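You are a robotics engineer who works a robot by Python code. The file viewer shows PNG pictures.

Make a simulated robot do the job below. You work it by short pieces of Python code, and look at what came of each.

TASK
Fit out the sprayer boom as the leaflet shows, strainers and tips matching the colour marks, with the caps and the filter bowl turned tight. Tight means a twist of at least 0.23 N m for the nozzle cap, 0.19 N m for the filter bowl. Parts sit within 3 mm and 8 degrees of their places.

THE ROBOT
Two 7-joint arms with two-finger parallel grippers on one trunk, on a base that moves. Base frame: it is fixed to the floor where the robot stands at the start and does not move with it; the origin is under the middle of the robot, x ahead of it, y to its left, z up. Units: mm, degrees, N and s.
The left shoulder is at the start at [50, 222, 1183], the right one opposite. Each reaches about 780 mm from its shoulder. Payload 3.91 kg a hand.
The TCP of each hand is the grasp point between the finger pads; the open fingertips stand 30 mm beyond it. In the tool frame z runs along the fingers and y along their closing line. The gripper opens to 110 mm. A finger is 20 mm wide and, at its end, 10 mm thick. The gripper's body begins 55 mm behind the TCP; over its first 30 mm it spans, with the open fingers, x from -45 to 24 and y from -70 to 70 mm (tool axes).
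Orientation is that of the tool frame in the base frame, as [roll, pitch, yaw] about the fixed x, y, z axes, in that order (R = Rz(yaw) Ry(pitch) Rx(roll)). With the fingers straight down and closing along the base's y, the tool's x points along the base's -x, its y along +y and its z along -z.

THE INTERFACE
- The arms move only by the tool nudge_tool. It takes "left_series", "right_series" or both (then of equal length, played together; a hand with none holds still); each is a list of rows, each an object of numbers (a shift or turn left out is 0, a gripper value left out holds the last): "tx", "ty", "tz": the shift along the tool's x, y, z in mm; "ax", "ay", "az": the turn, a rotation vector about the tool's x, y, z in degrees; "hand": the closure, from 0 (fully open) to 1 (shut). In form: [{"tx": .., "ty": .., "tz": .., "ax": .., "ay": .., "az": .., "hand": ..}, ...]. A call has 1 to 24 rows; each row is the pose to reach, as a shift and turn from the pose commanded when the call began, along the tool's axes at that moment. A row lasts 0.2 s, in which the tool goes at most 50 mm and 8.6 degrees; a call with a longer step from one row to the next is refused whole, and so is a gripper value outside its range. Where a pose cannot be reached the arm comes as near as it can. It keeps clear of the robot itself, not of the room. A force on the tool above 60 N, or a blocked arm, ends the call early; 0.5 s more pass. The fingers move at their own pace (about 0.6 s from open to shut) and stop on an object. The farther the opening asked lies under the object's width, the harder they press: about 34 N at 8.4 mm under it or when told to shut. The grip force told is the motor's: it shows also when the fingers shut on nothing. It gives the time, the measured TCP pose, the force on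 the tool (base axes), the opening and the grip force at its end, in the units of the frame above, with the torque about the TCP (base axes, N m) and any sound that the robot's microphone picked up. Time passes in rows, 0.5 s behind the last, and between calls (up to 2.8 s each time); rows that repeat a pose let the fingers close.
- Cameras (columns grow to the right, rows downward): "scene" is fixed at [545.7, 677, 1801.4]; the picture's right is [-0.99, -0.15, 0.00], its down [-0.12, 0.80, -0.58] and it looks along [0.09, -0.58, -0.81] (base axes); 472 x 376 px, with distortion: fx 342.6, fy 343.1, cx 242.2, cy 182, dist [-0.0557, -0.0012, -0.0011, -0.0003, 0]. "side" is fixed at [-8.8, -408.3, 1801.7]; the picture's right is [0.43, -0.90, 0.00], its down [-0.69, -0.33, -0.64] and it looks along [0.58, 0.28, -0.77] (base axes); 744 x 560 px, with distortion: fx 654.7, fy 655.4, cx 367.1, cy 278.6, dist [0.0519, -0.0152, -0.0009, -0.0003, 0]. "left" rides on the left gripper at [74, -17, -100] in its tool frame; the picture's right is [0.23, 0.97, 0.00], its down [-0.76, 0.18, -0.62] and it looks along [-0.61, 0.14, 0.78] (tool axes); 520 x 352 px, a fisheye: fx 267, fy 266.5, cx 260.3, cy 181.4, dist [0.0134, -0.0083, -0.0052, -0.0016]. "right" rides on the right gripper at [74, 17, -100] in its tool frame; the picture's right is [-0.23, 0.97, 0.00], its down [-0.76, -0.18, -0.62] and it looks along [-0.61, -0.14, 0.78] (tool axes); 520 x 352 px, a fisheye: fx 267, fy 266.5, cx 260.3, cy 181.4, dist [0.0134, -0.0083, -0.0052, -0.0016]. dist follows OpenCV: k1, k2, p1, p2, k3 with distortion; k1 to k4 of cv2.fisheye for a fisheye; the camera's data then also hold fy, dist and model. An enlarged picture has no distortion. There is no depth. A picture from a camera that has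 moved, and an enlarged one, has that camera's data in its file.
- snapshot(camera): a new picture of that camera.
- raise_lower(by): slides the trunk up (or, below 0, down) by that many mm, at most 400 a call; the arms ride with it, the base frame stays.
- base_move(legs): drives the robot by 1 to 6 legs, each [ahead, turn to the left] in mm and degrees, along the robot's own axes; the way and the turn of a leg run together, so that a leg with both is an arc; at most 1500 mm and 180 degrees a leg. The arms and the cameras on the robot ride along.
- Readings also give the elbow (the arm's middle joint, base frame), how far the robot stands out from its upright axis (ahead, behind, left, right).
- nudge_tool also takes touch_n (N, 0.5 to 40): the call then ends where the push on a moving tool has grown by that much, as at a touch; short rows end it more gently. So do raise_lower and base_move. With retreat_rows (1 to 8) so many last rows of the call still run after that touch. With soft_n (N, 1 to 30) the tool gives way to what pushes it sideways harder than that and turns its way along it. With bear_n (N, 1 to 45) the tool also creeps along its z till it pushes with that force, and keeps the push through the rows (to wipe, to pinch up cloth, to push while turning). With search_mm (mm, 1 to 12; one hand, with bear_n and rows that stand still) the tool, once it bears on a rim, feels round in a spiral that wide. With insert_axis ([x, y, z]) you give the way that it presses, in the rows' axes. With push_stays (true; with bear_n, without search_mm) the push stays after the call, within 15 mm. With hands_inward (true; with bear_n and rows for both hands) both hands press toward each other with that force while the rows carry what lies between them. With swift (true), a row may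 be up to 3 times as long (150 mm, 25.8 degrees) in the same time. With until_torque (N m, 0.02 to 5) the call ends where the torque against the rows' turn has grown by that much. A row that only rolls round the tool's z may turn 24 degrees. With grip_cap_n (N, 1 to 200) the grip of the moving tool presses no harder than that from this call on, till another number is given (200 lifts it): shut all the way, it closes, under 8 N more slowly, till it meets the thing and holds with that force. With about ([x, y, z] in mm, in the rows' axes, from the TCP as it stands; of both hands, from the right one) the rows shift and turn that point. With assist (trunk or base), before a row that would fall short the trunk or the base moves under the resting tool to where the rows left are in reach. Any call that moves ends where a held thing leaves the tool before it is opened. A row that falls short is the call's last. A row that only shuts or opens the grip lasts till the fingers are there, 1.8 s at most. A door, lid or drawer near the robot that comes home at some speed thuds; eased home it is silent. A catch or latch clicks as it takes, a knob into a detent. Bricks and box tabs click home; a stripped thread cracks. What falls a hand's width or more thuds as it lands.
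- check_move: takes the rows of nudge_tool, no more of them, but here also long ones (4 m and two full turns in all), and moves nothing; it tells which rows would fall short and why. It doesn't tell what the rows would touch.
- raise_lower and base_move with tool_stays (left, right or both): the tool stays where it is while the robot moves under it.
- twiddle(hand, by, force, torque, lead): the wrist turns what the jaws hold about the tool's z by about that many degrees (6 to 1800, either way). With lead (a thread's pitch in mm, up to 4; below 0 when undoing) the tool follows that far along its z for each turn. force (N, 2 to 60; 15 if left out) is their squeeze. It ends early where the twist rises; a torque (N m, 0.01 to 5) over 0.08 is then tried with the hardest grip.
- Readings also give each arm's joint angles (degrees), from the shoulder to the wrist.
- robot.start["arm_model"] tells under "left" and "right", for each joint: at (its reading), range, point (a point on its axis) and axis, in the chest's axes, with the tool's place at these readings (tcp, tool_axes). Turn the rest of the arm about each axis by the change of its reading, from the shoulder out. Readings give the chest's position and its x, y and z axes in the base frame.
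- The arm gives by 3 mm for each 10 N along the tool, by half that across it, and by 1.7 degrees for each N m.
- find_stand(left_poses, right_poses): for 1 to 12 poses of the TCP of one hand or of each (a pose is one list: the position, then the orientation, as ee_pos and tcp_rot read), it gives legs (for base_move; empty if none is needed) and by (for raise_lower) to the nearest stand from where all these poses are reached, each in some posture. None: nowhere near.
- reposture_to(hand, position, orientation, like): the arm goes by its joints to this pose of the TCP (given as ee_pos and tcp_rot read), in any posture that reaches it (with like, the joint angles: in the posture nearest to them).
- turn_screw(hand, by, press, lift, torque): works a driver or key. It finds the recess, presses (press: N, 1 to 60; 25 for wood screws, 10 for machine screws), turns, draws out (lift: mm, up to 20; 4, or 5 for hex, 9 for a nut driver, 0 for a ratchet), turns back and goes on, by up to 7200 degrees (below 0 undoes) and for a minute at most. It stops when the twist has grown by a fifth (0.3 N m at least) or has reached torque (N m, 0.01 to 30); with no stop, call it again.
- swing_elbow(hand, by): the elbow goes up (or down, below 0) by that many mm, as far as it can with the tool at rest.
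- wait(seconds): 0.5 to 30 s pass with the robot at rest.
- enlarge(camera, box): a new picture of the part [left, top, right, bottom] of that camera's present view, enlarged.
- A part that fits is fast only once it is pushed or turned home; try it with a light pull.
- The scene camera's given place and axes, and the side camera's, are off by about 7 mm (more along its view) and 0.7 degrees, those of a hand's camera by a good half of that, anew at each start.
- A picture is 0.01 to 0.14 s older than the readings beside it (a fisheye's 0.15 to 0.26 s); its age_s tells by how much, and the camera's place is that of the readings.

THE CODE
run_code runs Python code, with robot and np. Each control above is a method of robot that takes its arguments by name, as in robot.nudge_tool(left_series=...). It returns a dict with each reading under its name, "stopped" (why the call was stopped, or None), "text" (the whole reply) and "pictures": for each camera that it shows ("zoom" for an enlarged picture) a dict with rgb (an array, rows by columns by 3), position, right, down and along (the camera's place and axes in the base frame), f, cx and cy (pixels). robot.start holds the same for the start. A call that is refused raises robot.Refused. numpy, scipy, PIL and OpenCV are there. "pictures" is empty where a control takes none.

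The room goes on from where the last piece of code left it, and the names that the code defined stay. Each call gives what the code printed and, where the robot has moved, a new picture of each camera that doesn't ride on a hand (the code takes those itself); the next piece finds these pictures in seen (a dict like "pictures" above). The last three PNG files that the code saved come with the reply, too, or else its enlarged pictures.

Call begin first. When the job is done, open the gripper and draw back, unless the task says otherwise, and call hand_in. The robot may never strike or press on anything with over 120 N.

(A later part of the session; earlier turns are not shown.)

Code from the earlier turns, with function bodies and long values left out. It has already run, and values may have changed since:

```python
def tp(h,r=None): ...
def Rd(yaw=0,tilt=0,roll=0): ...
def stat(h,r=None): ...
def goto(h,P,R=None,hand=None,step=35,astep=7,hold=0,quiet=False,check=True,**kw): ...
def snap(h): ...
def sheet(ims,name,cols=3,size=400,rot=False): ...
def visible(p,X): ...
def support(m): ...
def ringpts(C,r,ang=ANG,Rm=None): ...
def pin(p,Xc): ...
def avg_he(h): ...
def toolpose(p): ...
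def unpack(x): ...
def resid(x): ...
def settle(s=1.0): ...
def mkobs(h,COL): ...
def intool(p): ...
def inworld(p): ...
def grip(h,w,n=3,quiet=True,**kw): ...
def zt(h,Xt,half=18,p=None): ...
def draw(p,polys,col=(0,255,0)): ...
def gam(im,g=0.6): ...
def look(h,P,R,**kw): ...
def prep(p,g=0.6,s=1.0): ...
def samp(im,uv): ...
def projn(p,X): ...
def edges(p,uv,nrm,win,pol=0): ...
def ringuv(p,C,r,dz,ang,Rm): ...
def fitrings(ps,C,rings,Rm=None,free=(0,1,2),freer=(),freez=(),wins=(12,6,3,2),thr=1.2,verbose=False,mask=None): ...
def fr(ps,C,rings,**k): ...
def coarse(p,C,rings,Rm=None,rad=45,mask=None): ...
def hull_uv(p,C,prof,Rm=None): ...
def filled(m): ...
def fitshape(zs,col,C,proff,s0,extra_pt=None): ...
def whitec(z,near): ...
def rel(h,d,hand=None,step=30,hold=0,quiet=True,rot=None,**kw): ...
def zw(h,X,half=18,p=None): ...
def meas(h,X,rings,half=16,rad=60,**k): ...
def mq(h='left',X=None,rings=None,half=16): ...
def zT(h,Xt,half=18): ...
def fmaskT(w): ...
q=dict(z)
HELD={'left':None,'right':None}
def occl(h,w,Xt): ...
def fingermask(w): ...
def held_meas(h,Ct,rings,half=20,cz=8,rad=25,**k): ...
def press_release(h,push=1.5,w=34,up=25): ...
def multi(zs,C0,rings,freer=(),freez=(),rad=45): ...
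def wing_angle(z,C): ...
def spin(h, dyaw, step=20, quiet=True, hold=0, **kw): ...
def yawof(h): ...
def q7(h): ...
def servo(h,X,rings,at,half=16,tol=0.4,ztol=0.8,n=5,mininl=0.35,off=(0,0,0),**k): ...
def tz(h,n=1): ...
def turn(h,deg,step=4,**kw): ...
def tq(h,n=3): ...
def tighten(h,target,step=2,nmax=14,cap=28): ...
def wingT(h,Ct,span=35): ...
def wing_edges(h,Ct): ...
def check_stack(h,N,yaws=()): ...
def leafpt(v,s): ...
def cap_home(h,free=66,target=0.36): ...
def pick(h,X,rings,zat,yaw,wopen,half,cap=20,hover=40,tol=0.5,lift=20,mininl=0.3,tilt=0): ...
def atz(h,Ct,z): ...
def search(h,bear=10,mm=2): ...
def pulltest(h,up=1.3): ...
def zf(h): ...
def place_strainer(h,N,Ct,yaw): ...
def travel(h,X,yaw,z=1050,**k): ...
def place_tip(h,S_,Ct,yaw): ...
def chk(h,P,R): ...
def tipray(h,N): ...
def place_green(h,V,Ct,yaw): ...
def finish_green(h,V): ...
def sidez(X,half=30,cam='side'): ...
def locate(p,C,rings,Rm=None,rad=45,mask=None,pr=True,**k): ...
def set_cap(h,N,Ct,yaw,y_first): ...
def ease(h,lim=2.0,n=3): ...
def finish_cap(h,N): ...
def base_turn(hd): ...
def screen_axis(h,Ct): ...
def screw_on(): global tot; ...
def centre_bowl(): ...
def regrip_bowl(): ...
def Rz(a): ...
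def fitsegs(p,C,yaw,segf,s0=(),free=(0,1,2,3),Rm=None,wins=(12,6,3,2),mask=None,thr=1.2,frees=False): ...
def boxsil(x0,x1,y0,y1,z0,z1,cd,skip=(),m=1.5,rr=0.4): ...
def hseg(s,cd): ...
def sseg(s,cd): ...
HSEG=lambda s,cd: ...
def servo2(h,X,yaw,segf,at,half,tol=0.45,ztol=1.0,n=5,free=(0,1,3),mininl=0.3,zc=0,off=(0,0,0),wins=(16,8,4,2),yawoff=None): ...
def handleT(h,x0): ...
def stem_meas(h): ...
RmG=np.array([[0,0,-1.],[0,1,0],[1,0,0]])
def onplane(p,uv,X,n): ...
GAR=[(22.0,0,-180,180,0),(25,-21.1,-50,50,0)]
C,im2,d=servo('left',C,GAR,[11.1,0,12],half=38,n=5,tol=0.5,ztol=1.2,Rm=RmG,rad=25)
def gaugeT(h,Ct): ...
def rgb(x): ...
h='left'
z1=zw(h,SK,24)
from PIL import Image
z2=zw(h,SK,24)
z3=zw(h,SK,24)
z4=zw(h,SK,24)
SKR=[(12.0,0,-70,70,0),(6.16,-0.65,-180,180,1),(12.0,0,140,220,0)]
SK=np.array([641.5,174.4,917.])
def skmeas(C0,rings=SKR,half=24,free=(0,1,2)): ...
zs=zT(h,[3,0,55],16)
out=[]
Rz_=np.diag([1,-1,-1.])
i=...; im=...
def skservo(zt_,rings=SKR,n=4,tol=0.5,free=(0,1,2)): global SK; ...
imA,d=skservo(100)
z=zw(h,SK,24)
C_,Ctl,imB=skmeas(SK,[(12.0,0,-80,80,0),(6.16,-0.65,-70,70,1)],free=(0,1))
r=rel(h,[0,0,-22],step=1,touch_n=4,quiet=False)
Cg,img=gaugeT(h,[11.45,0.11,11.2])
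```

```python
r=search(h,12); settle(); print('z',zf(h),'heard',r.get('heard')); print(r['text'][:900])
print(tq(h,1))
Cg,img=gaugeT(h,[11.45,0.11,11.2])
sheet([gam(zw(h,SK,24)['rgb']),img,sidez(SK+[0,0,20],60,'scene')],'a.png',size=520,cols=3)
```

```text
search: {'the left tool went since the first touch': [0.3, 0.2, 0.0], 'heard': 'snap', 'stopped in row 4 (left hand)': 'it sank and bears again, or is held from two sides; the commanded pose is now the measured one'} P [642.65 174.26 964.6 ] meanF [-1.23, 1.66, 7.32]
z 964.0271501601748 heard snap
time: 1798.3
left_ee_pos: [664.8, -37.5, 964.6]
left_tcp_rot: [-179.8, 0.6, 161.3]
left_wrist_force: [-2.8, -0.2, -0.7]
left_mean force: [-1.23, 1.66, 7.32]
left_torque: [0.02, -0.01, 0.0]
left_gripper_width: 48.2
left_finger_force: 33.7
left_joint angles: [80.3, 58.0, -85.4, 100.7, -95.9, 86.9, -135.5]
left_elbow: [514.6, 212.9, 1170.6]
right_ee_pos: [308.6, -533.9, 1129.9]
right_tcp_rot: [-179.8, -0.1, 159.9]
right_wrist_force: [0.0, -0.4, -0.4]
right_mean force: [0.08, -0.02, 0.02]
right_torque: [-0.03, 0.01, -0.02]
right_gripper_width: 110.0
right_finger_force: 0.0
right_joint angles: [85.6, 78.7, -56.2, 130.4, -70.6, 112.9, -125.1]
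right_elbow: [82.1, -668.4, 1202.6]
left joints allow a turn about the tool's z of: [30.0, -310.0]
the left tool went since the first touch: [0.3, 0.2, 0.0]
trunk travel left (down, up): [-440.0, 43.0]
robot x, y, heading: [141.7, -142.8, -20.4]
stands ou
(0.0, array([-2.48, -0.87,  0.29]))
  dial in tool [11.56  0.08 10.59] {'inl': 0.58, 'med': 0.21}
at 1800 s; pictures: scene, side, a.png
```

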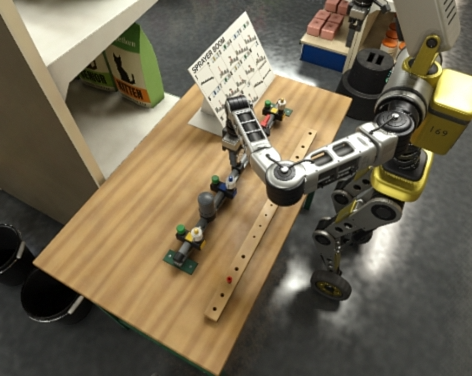

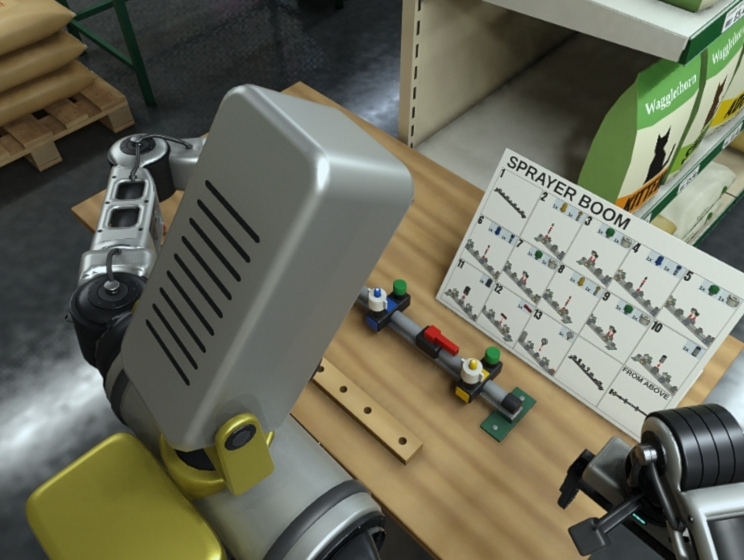

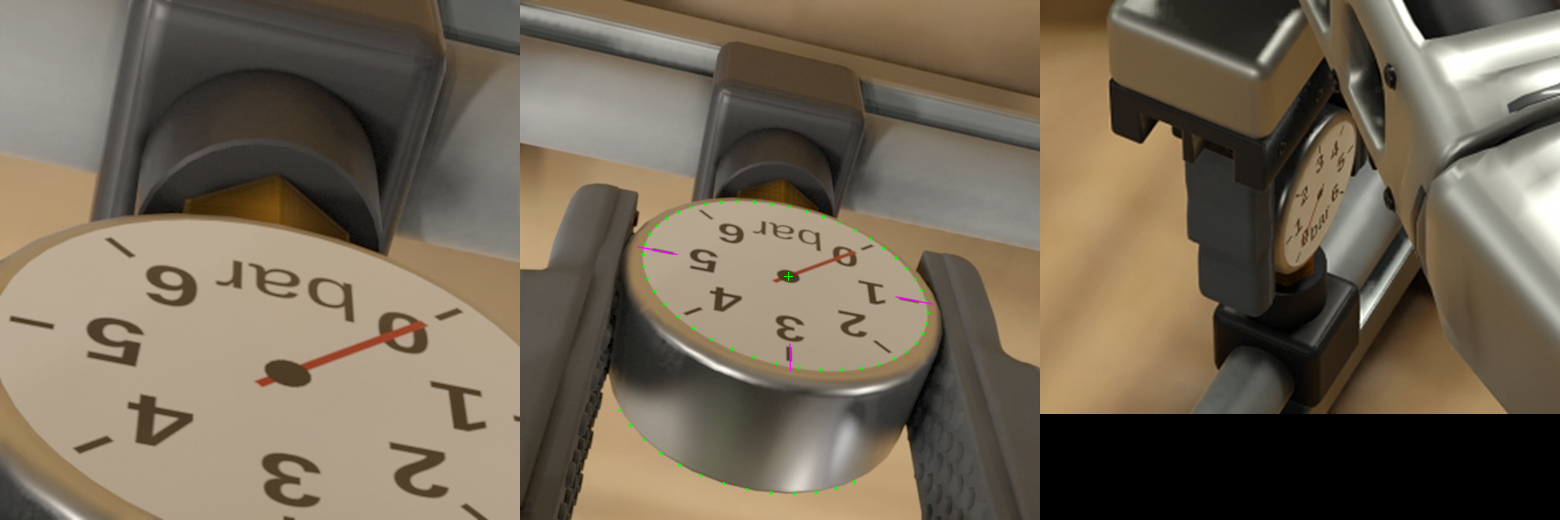

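```python
F=pulltest(h,1.5); settle(); stat(h)
Cg,img=gaugeT(h,[11.45,0.11,11.2])
assert F[2]<-2.0, F
grip(h,76,n=4); HELD[h]=None; settle(); stat(h)
rel(h,[0,0,70],step=10,hold=1,touch_n=4); settle(); stat(h)
z=zw(h,SK+[-10,0,37],45)
Cg,rg,i,im=locate(z,SK+[-11.2,0,37],GAR,Rm=RmG,rad=20,pr=False); print('dial',Cg,i)
q=dict(z); q['rgb']=im[0]
im2=draw(q,[[Cg+[0,0,17],Cg+[0,0,23]],[Cg+[0,-17,0],Cg+[0,-23,0]],[Cg+[0,17,0],Cg+[0,23,0]]],(255,0,255))
sheet([im2,gam(snap(h)['rgb']),sidez(SK+[0,0,20],60,'scene')],'a.png',size=520,cols=3)
```

```text
pull force [-2.55 -1.6  -1.77]
left P=[642.65 174.26 964.6 ] yaw=-0.3 tilt=0.6 roll=-0.2 F=[-2.56 -0.54  0.3 ] T=[0.   0.05 0.02] w=48.2 g=34.5 q=[80, 58, -85, 101, -96, 87, -136] stop=None
  dial in tool [11.55  0.08 10.63] {'inl': 0.55, 'med': 0.16}
Traceback (most recent call last):
  File "code142", line 3, in <module>
    assert F[2]<-2.0, F
           ^^^^^^^^^
AssertionError: [-2.55 -1.6  -1.77]
at 1803 s; pictures: scene, side, 3050_zoom.png
```

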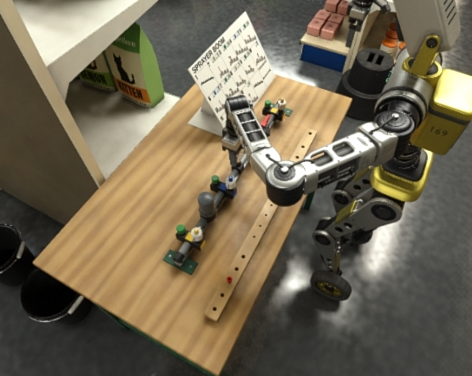

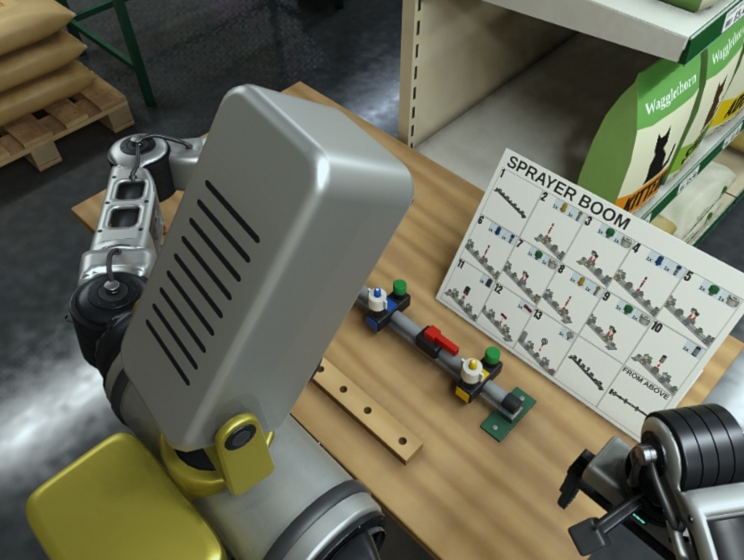

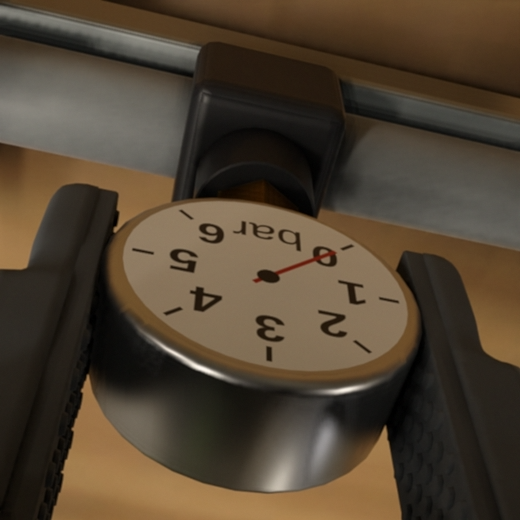

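```python
tot=0
for k in range(5):
    rel(h,[0,0,0.8],step=0.4,hold=2); tot+=0.8; F=tq(h,1)[1]; print(tot,F,zf(h))
    if F[2]<-3.8: break
imP=gam(zw(h,SK,24)['rgb'])
rel(h,[0,0,-tot+0.4],step=0.7,hold=2); settle(); print(tq(h,1),zf(h))
sheet([imP,gam(zw(h,SK,24)['rgb'])],'a.png',size=520,cols=2)
```

```text
0.8 [-2.53 -1.26 -2.16] 964.0174820271098
1.6 [-2.14 -1.09 -1.97] 964.0753740224791
2.4000000000000004 [-1.9  -1.71 -3.98] 964.0839190416232
(0.07, array([-3.86,  0.37, -1.8 ])) 964.8222343658579
at 1811 s; pictures: scene, side, a.png
```

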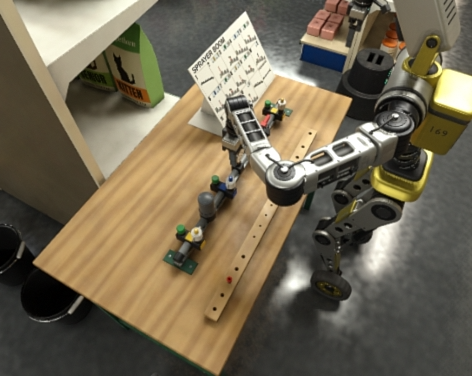

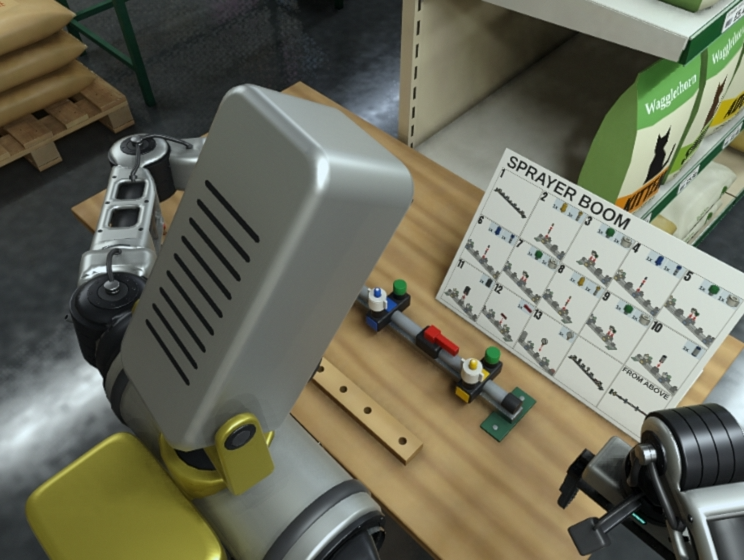

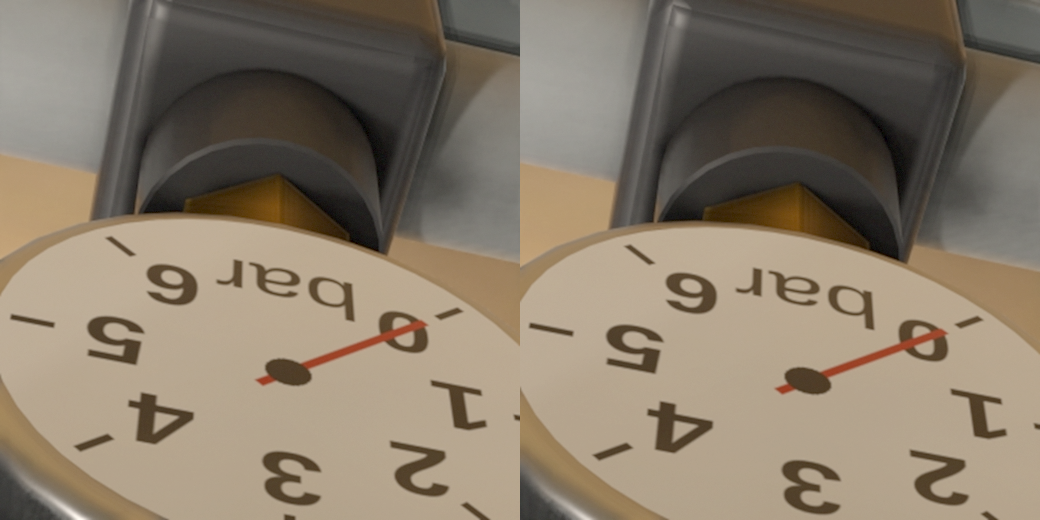

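```python
grip(h,76,n=4); HELD[h]=None; settle(); stat(h)
rel(h,[0,0,70],step=10,hold=1,touch_n=4); settle(); stat(h)
z=zw(h,SK+[-10,0,37],45)
Cg,rg,i,im=locate(z,SK+[-11.2,0,37],GAR,Rm=RmG,rad=20,pr=False); print('dial',Cg,i)
q=dict(z); q['rgb']=im[0]
im2=draw(q,[[Cg+[0,0,17],Cg+[0,0,23]],[Cg+[0,-17,0],Cg+[0,-23,0]],[Cg+[0,17,0],Cg+[0,23,0]]],(255,0,255))
sheet([im2,gam(snap(h)['rgb']),sidez(SK+[0,0,20],60,'scene')],'a.png',size=520,cols=3)
```

```text
left P=[642.59 174.45 966.8 ] yaw=-0.2 tilt=0.5 roll=-0.2 F=[0.25 0.19 0.  ] T=[-0.03  0.    0.01] w=76.4 g=0.0 q=[80, 58, -85, 100, -96, 87, -136] stop=None
left P=[ 641.7   175.84 1033.8 ] yaw=-0.2 tilt=0.5 roll=-0.2 F=[-0.13 -0.89 -0.2 ] T=[-0.01  0.01  0.  ] w=76.4 g=0.1 q=[87, 58, -81, 101, -90, 96, -136] stop=None
dial [630.47 174.8  953.8 ] {'inl': 0.59, 'med': 0.2}
at 1817 s; pictures: scene, side, a.png
```

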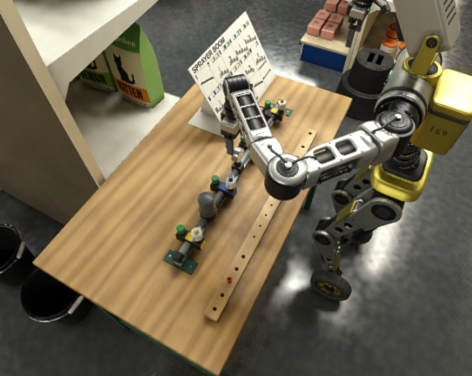

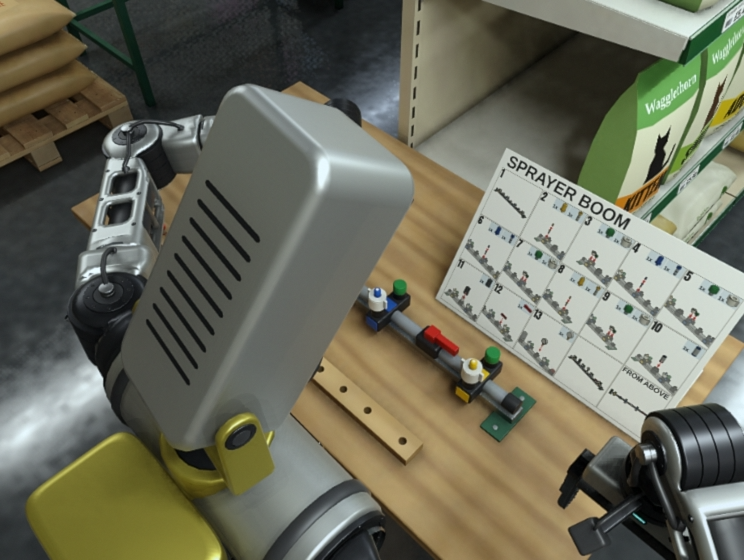

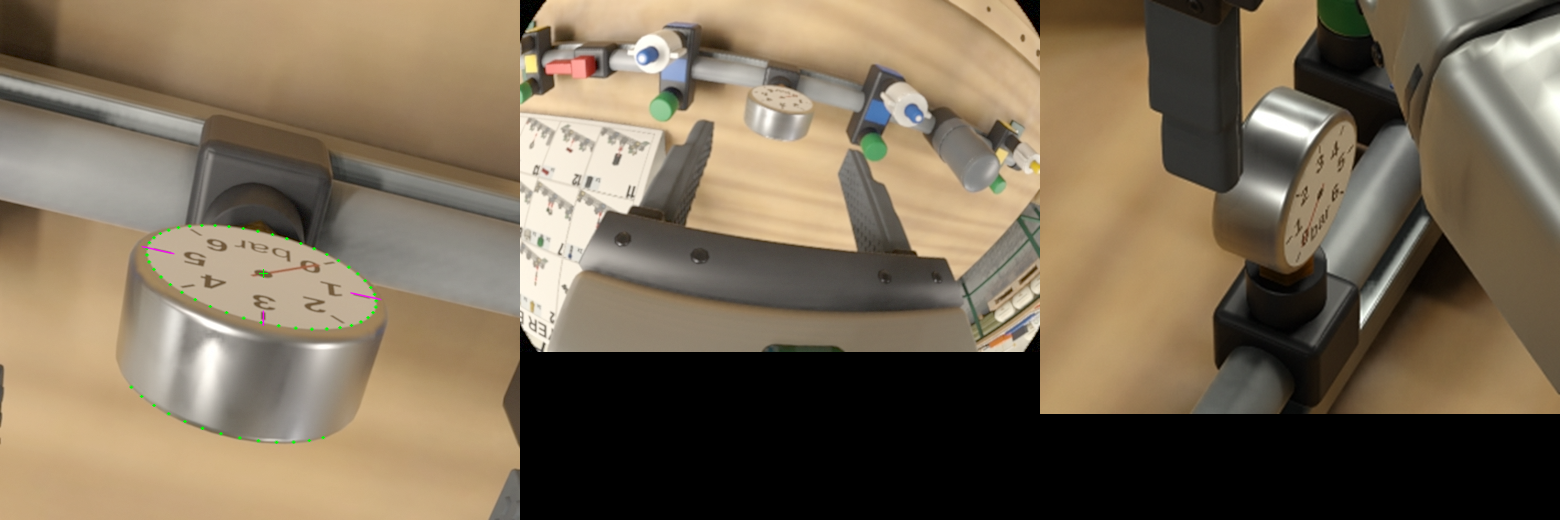

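```python
goto(h,[642,175,1090],Rd(0),quiet=True,hold=1,hand=0); 
goto(h,[560,175,1130],Rd(0),quiet=True,hold=2); settle(); stat(h)
p=snap(h)
ims=[]
for X,hf in [((640,475,930),60),((642,375,930),60),((640,275,930),60),((640,175,930),60),((640,75,930),60),((640,-25,920),60),((640,-125,930),60)]:
    try: ims.append(gam(zw(h,np.array(X,float),hf,p)['rgb']))
    except Exception as e: print(X,e)
ims.append(gam(p['rgb']))
sheet(ims,'a.png',size=400,cols=4)
```

```text
left P=[ 562.39  173.17 1132.1 ] yaw=0.1 tilt=0.3 roll=-0.0 F=[ 0.32 -0.   -0.2 ] T=[-0.02  0.03  0.  ] w=110.1 g=0.1 q=[99, 65, -75, 115, -76, 109, -125] stop=None
at 1820 s; pictures: scene, side, a.png
```

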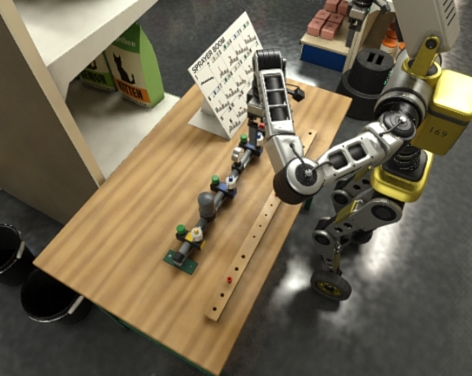

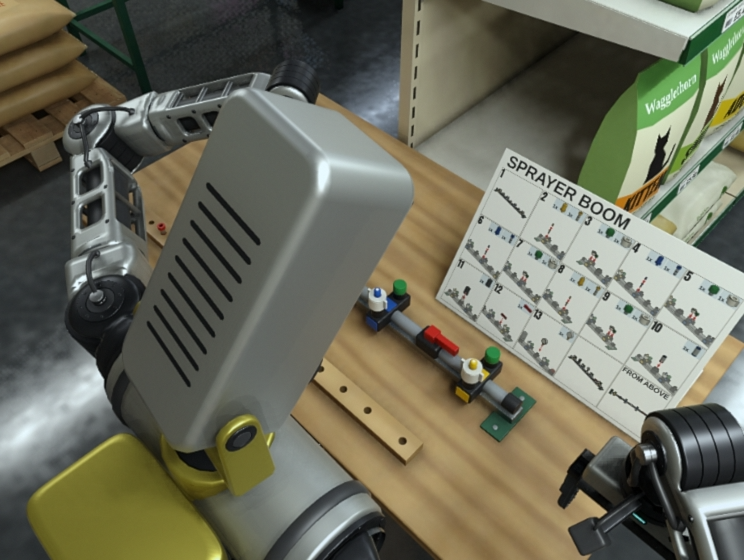

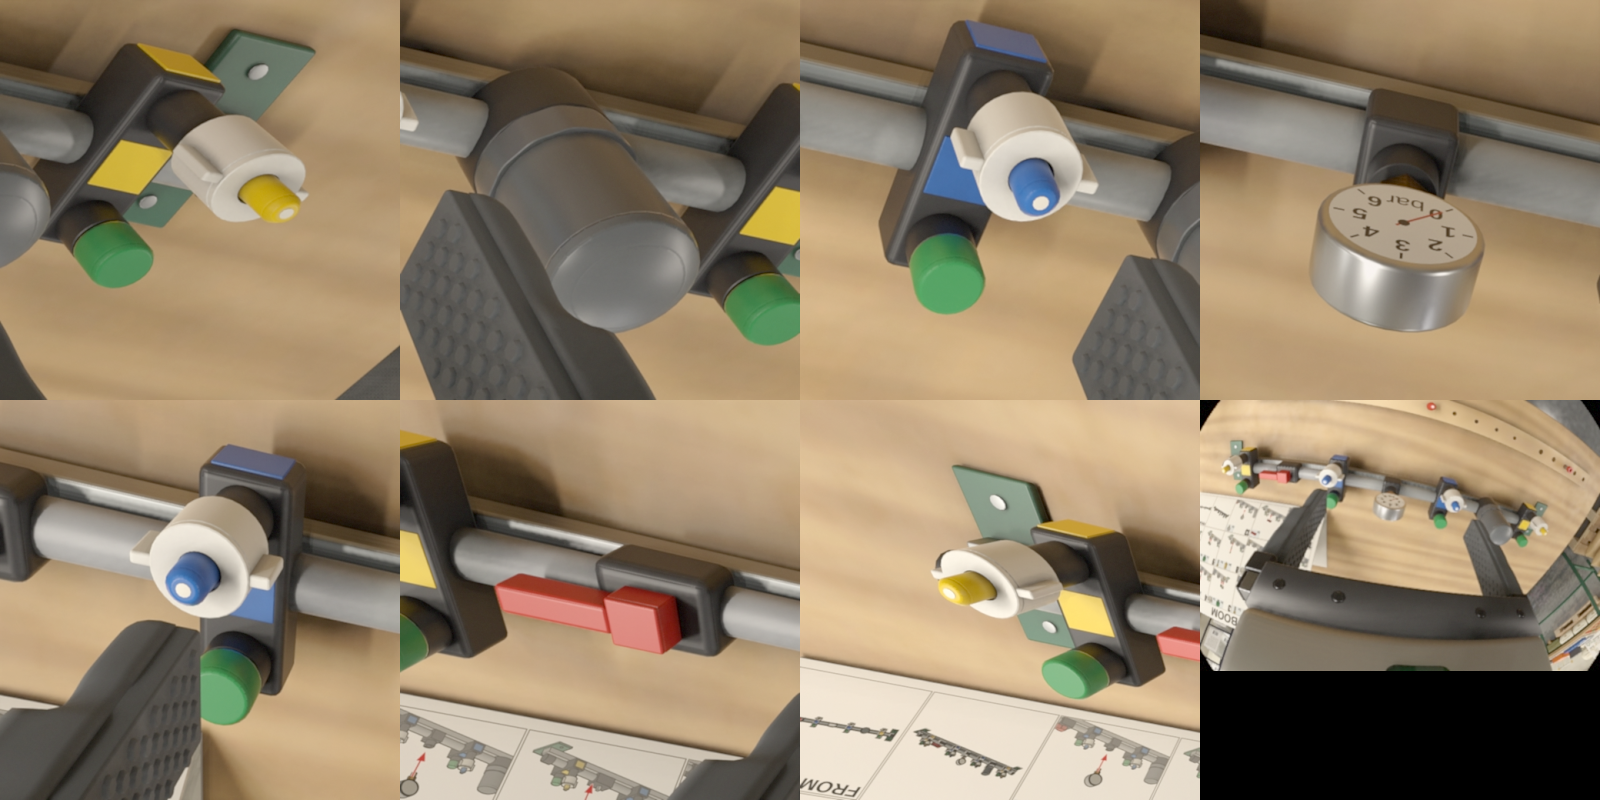

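```python
goto(h,[600,-60,1130],Rd(0),quiet=True,hold=2); settle(); stat(h)
p=snap(h)
Image.fromarray(gam(p['rgb'])).resize((1040,704)).save('b.png')
ims=[]
for X,hf in [((775,-165,885),50),((775,-250,885),50),((775,-335,885),50),((775,-80,885),50)]:
    try: ims.append(np.ascontiguousarray(gam(zw(h,np.array(X,float),hf,p)['rgb'])[::-1,::-1]))
    except Exception as e: print(X,e)
sheet(ims,'a.png',size=700,cols=2)
```

```text
left P=[ 594.    -59.97 1129.6 ] yaw=0.1 tilt=-0.1 roll=-0.0 F=[ 0.28 -0.85  0.  ] T=[ 0.01 -0.01  0.01] w=110.1 g=0.0 q=[103, 22, -82, 97, -76, 101, -102] stop=None
at 1824 s; pictures: scene, side, b.png, a.png
```

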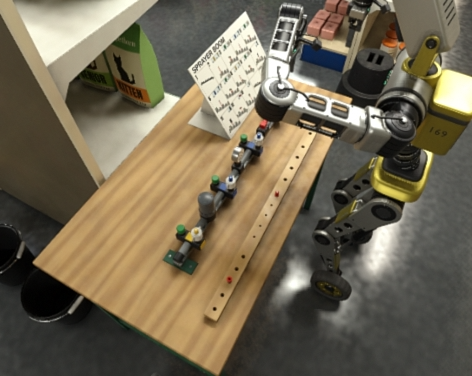

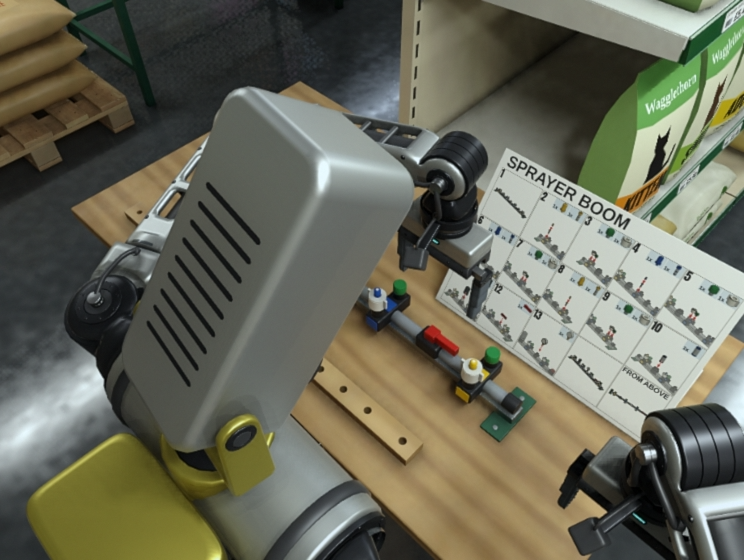

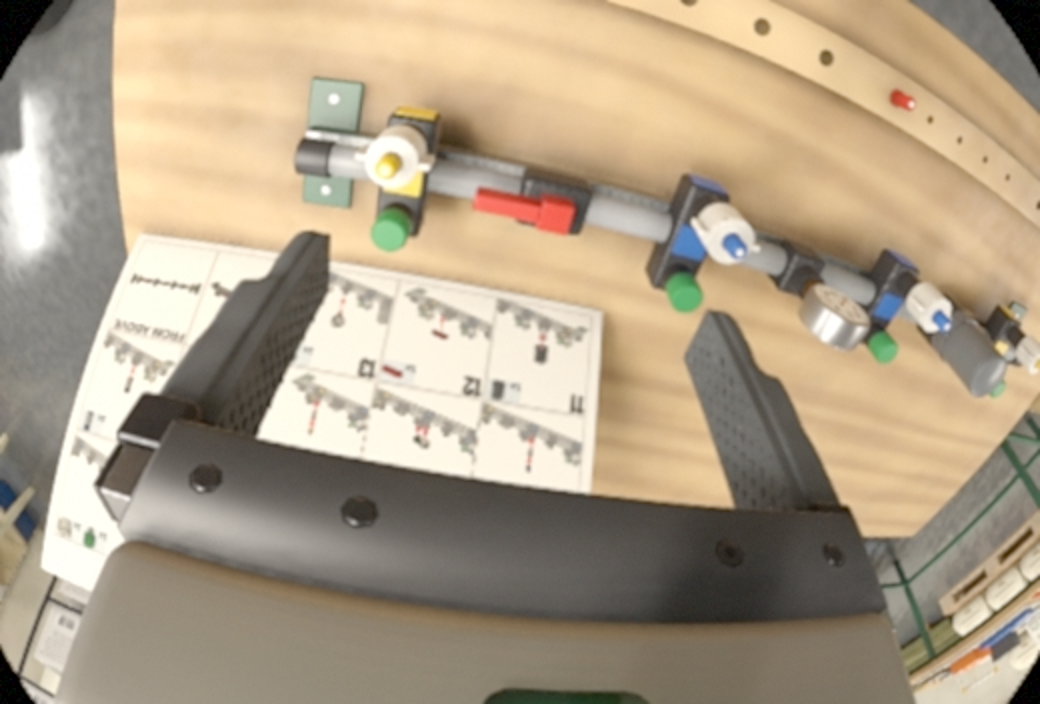

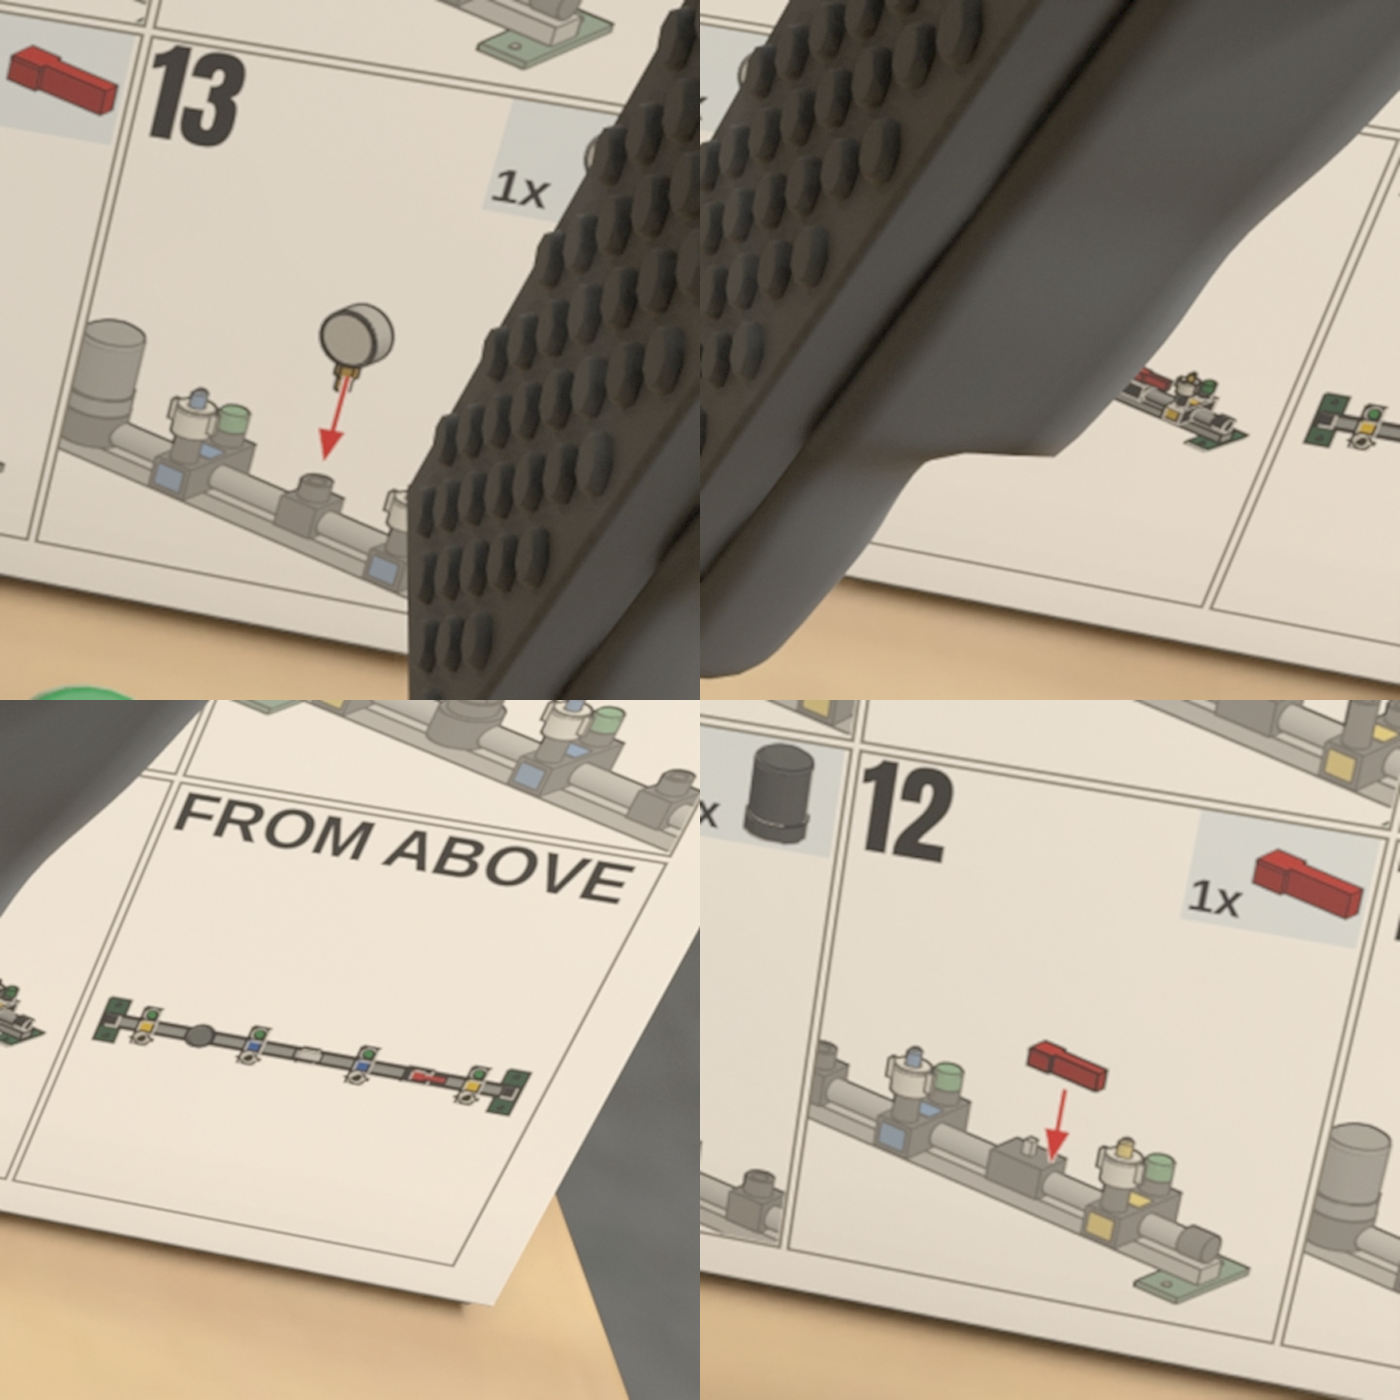

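```python
goto(h,[520,100,1140],Rd(0),quiet=True,hold=1)
goto(h,[450,230,1150],Rd(0),quiet=True,hold=2); settle(); stat(h); stat('right')
r=robot.wait(seconds=3); print(r.get('heard'))
p=snap(h)
ims=[]
for X,hf in [((480,400,880),130),((480,150,880),130),((640,350,930),170),((640,30,930),200)]:
    try: ims.append(gam(zw(h,np.array(X,float),hf,p)['rgb']))
    except Exception as e: print(X,e)
sheet(ims,'a.png',size=520,cols=2)
Image.fromarray(robot.start['pictures']['scene']['rgb']).save('b.png')
```

```text
left P=[ 452.25  231.49 1152.4 ] yaw=-0.2 tilt=0.2 roll=0.3 F=[ 0.54 -0.98 -0.7 ] T=[0.02 0.01 0.  ] w=110.1 g=0.1 q=[104, 87, -69, 132, -64, 115, -128] stop=None
right P=[ 461.13 -408.22 1129.5 ] yaw=-1.7 tilt=-0.1 roll=-0.2 F=[-0.25  0.13  0.7 ] T=[-0.03  0.03 -0.01] w=110.0 g=0.0 q=[86, 79, -56, 130, -70, 113, -125] stop=None
None
at 1831 s; pictures: scene, side, a.png, b.png
```

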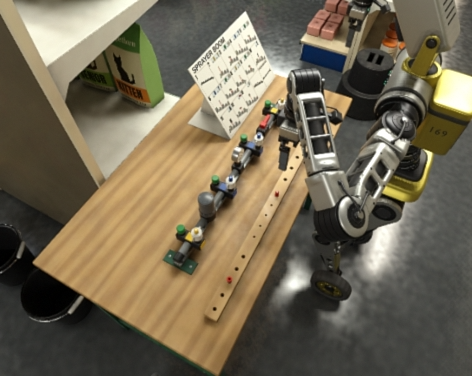

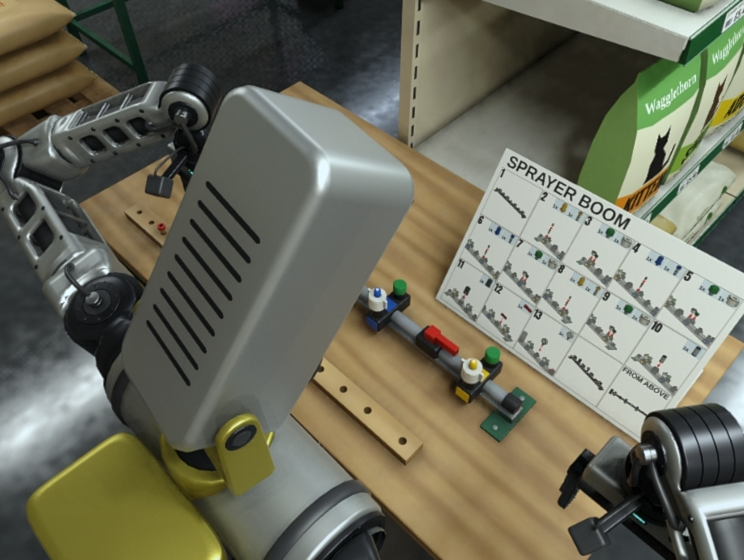

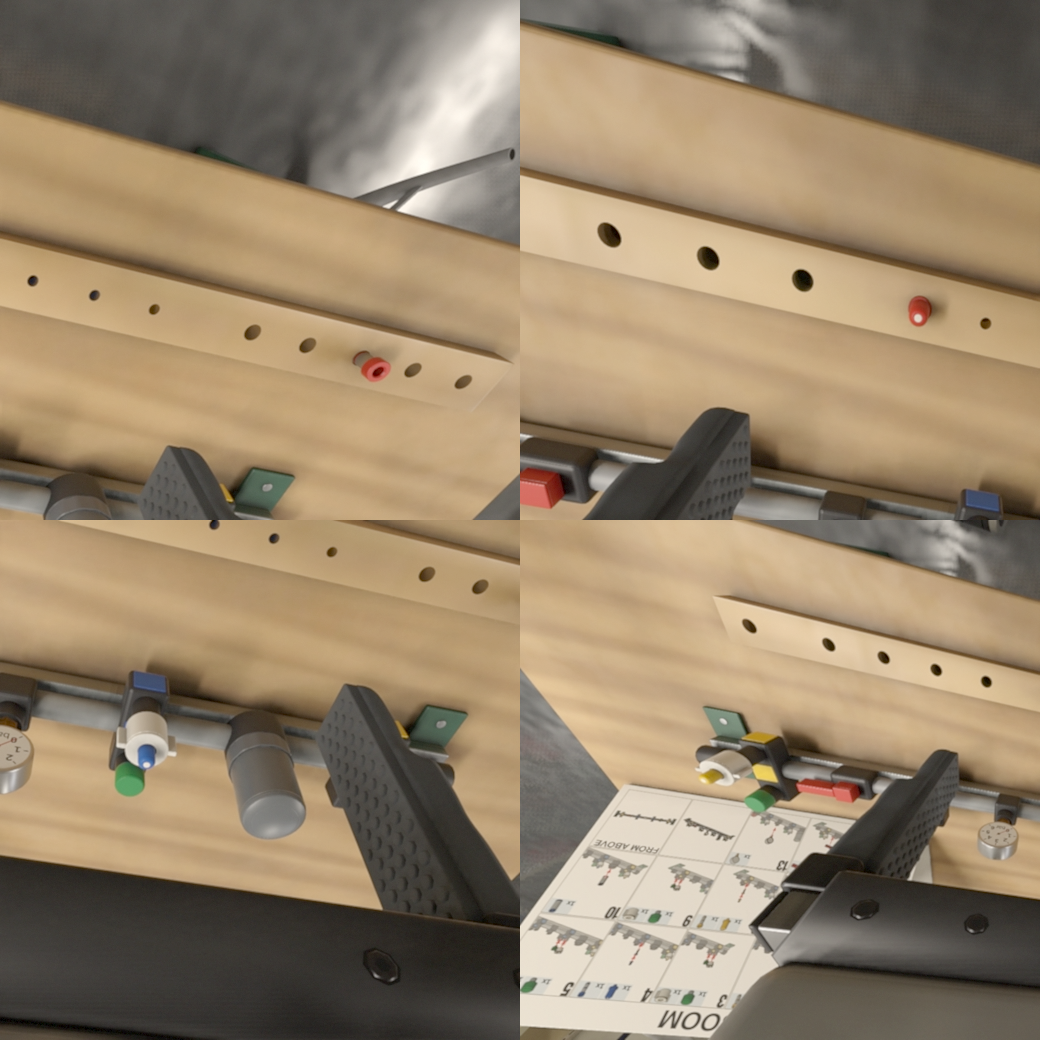

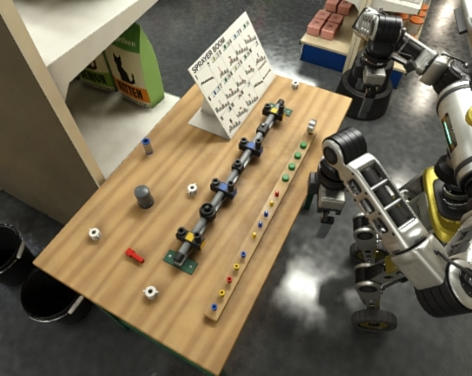

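Request:
hand_in()

```text
Handed in.
```

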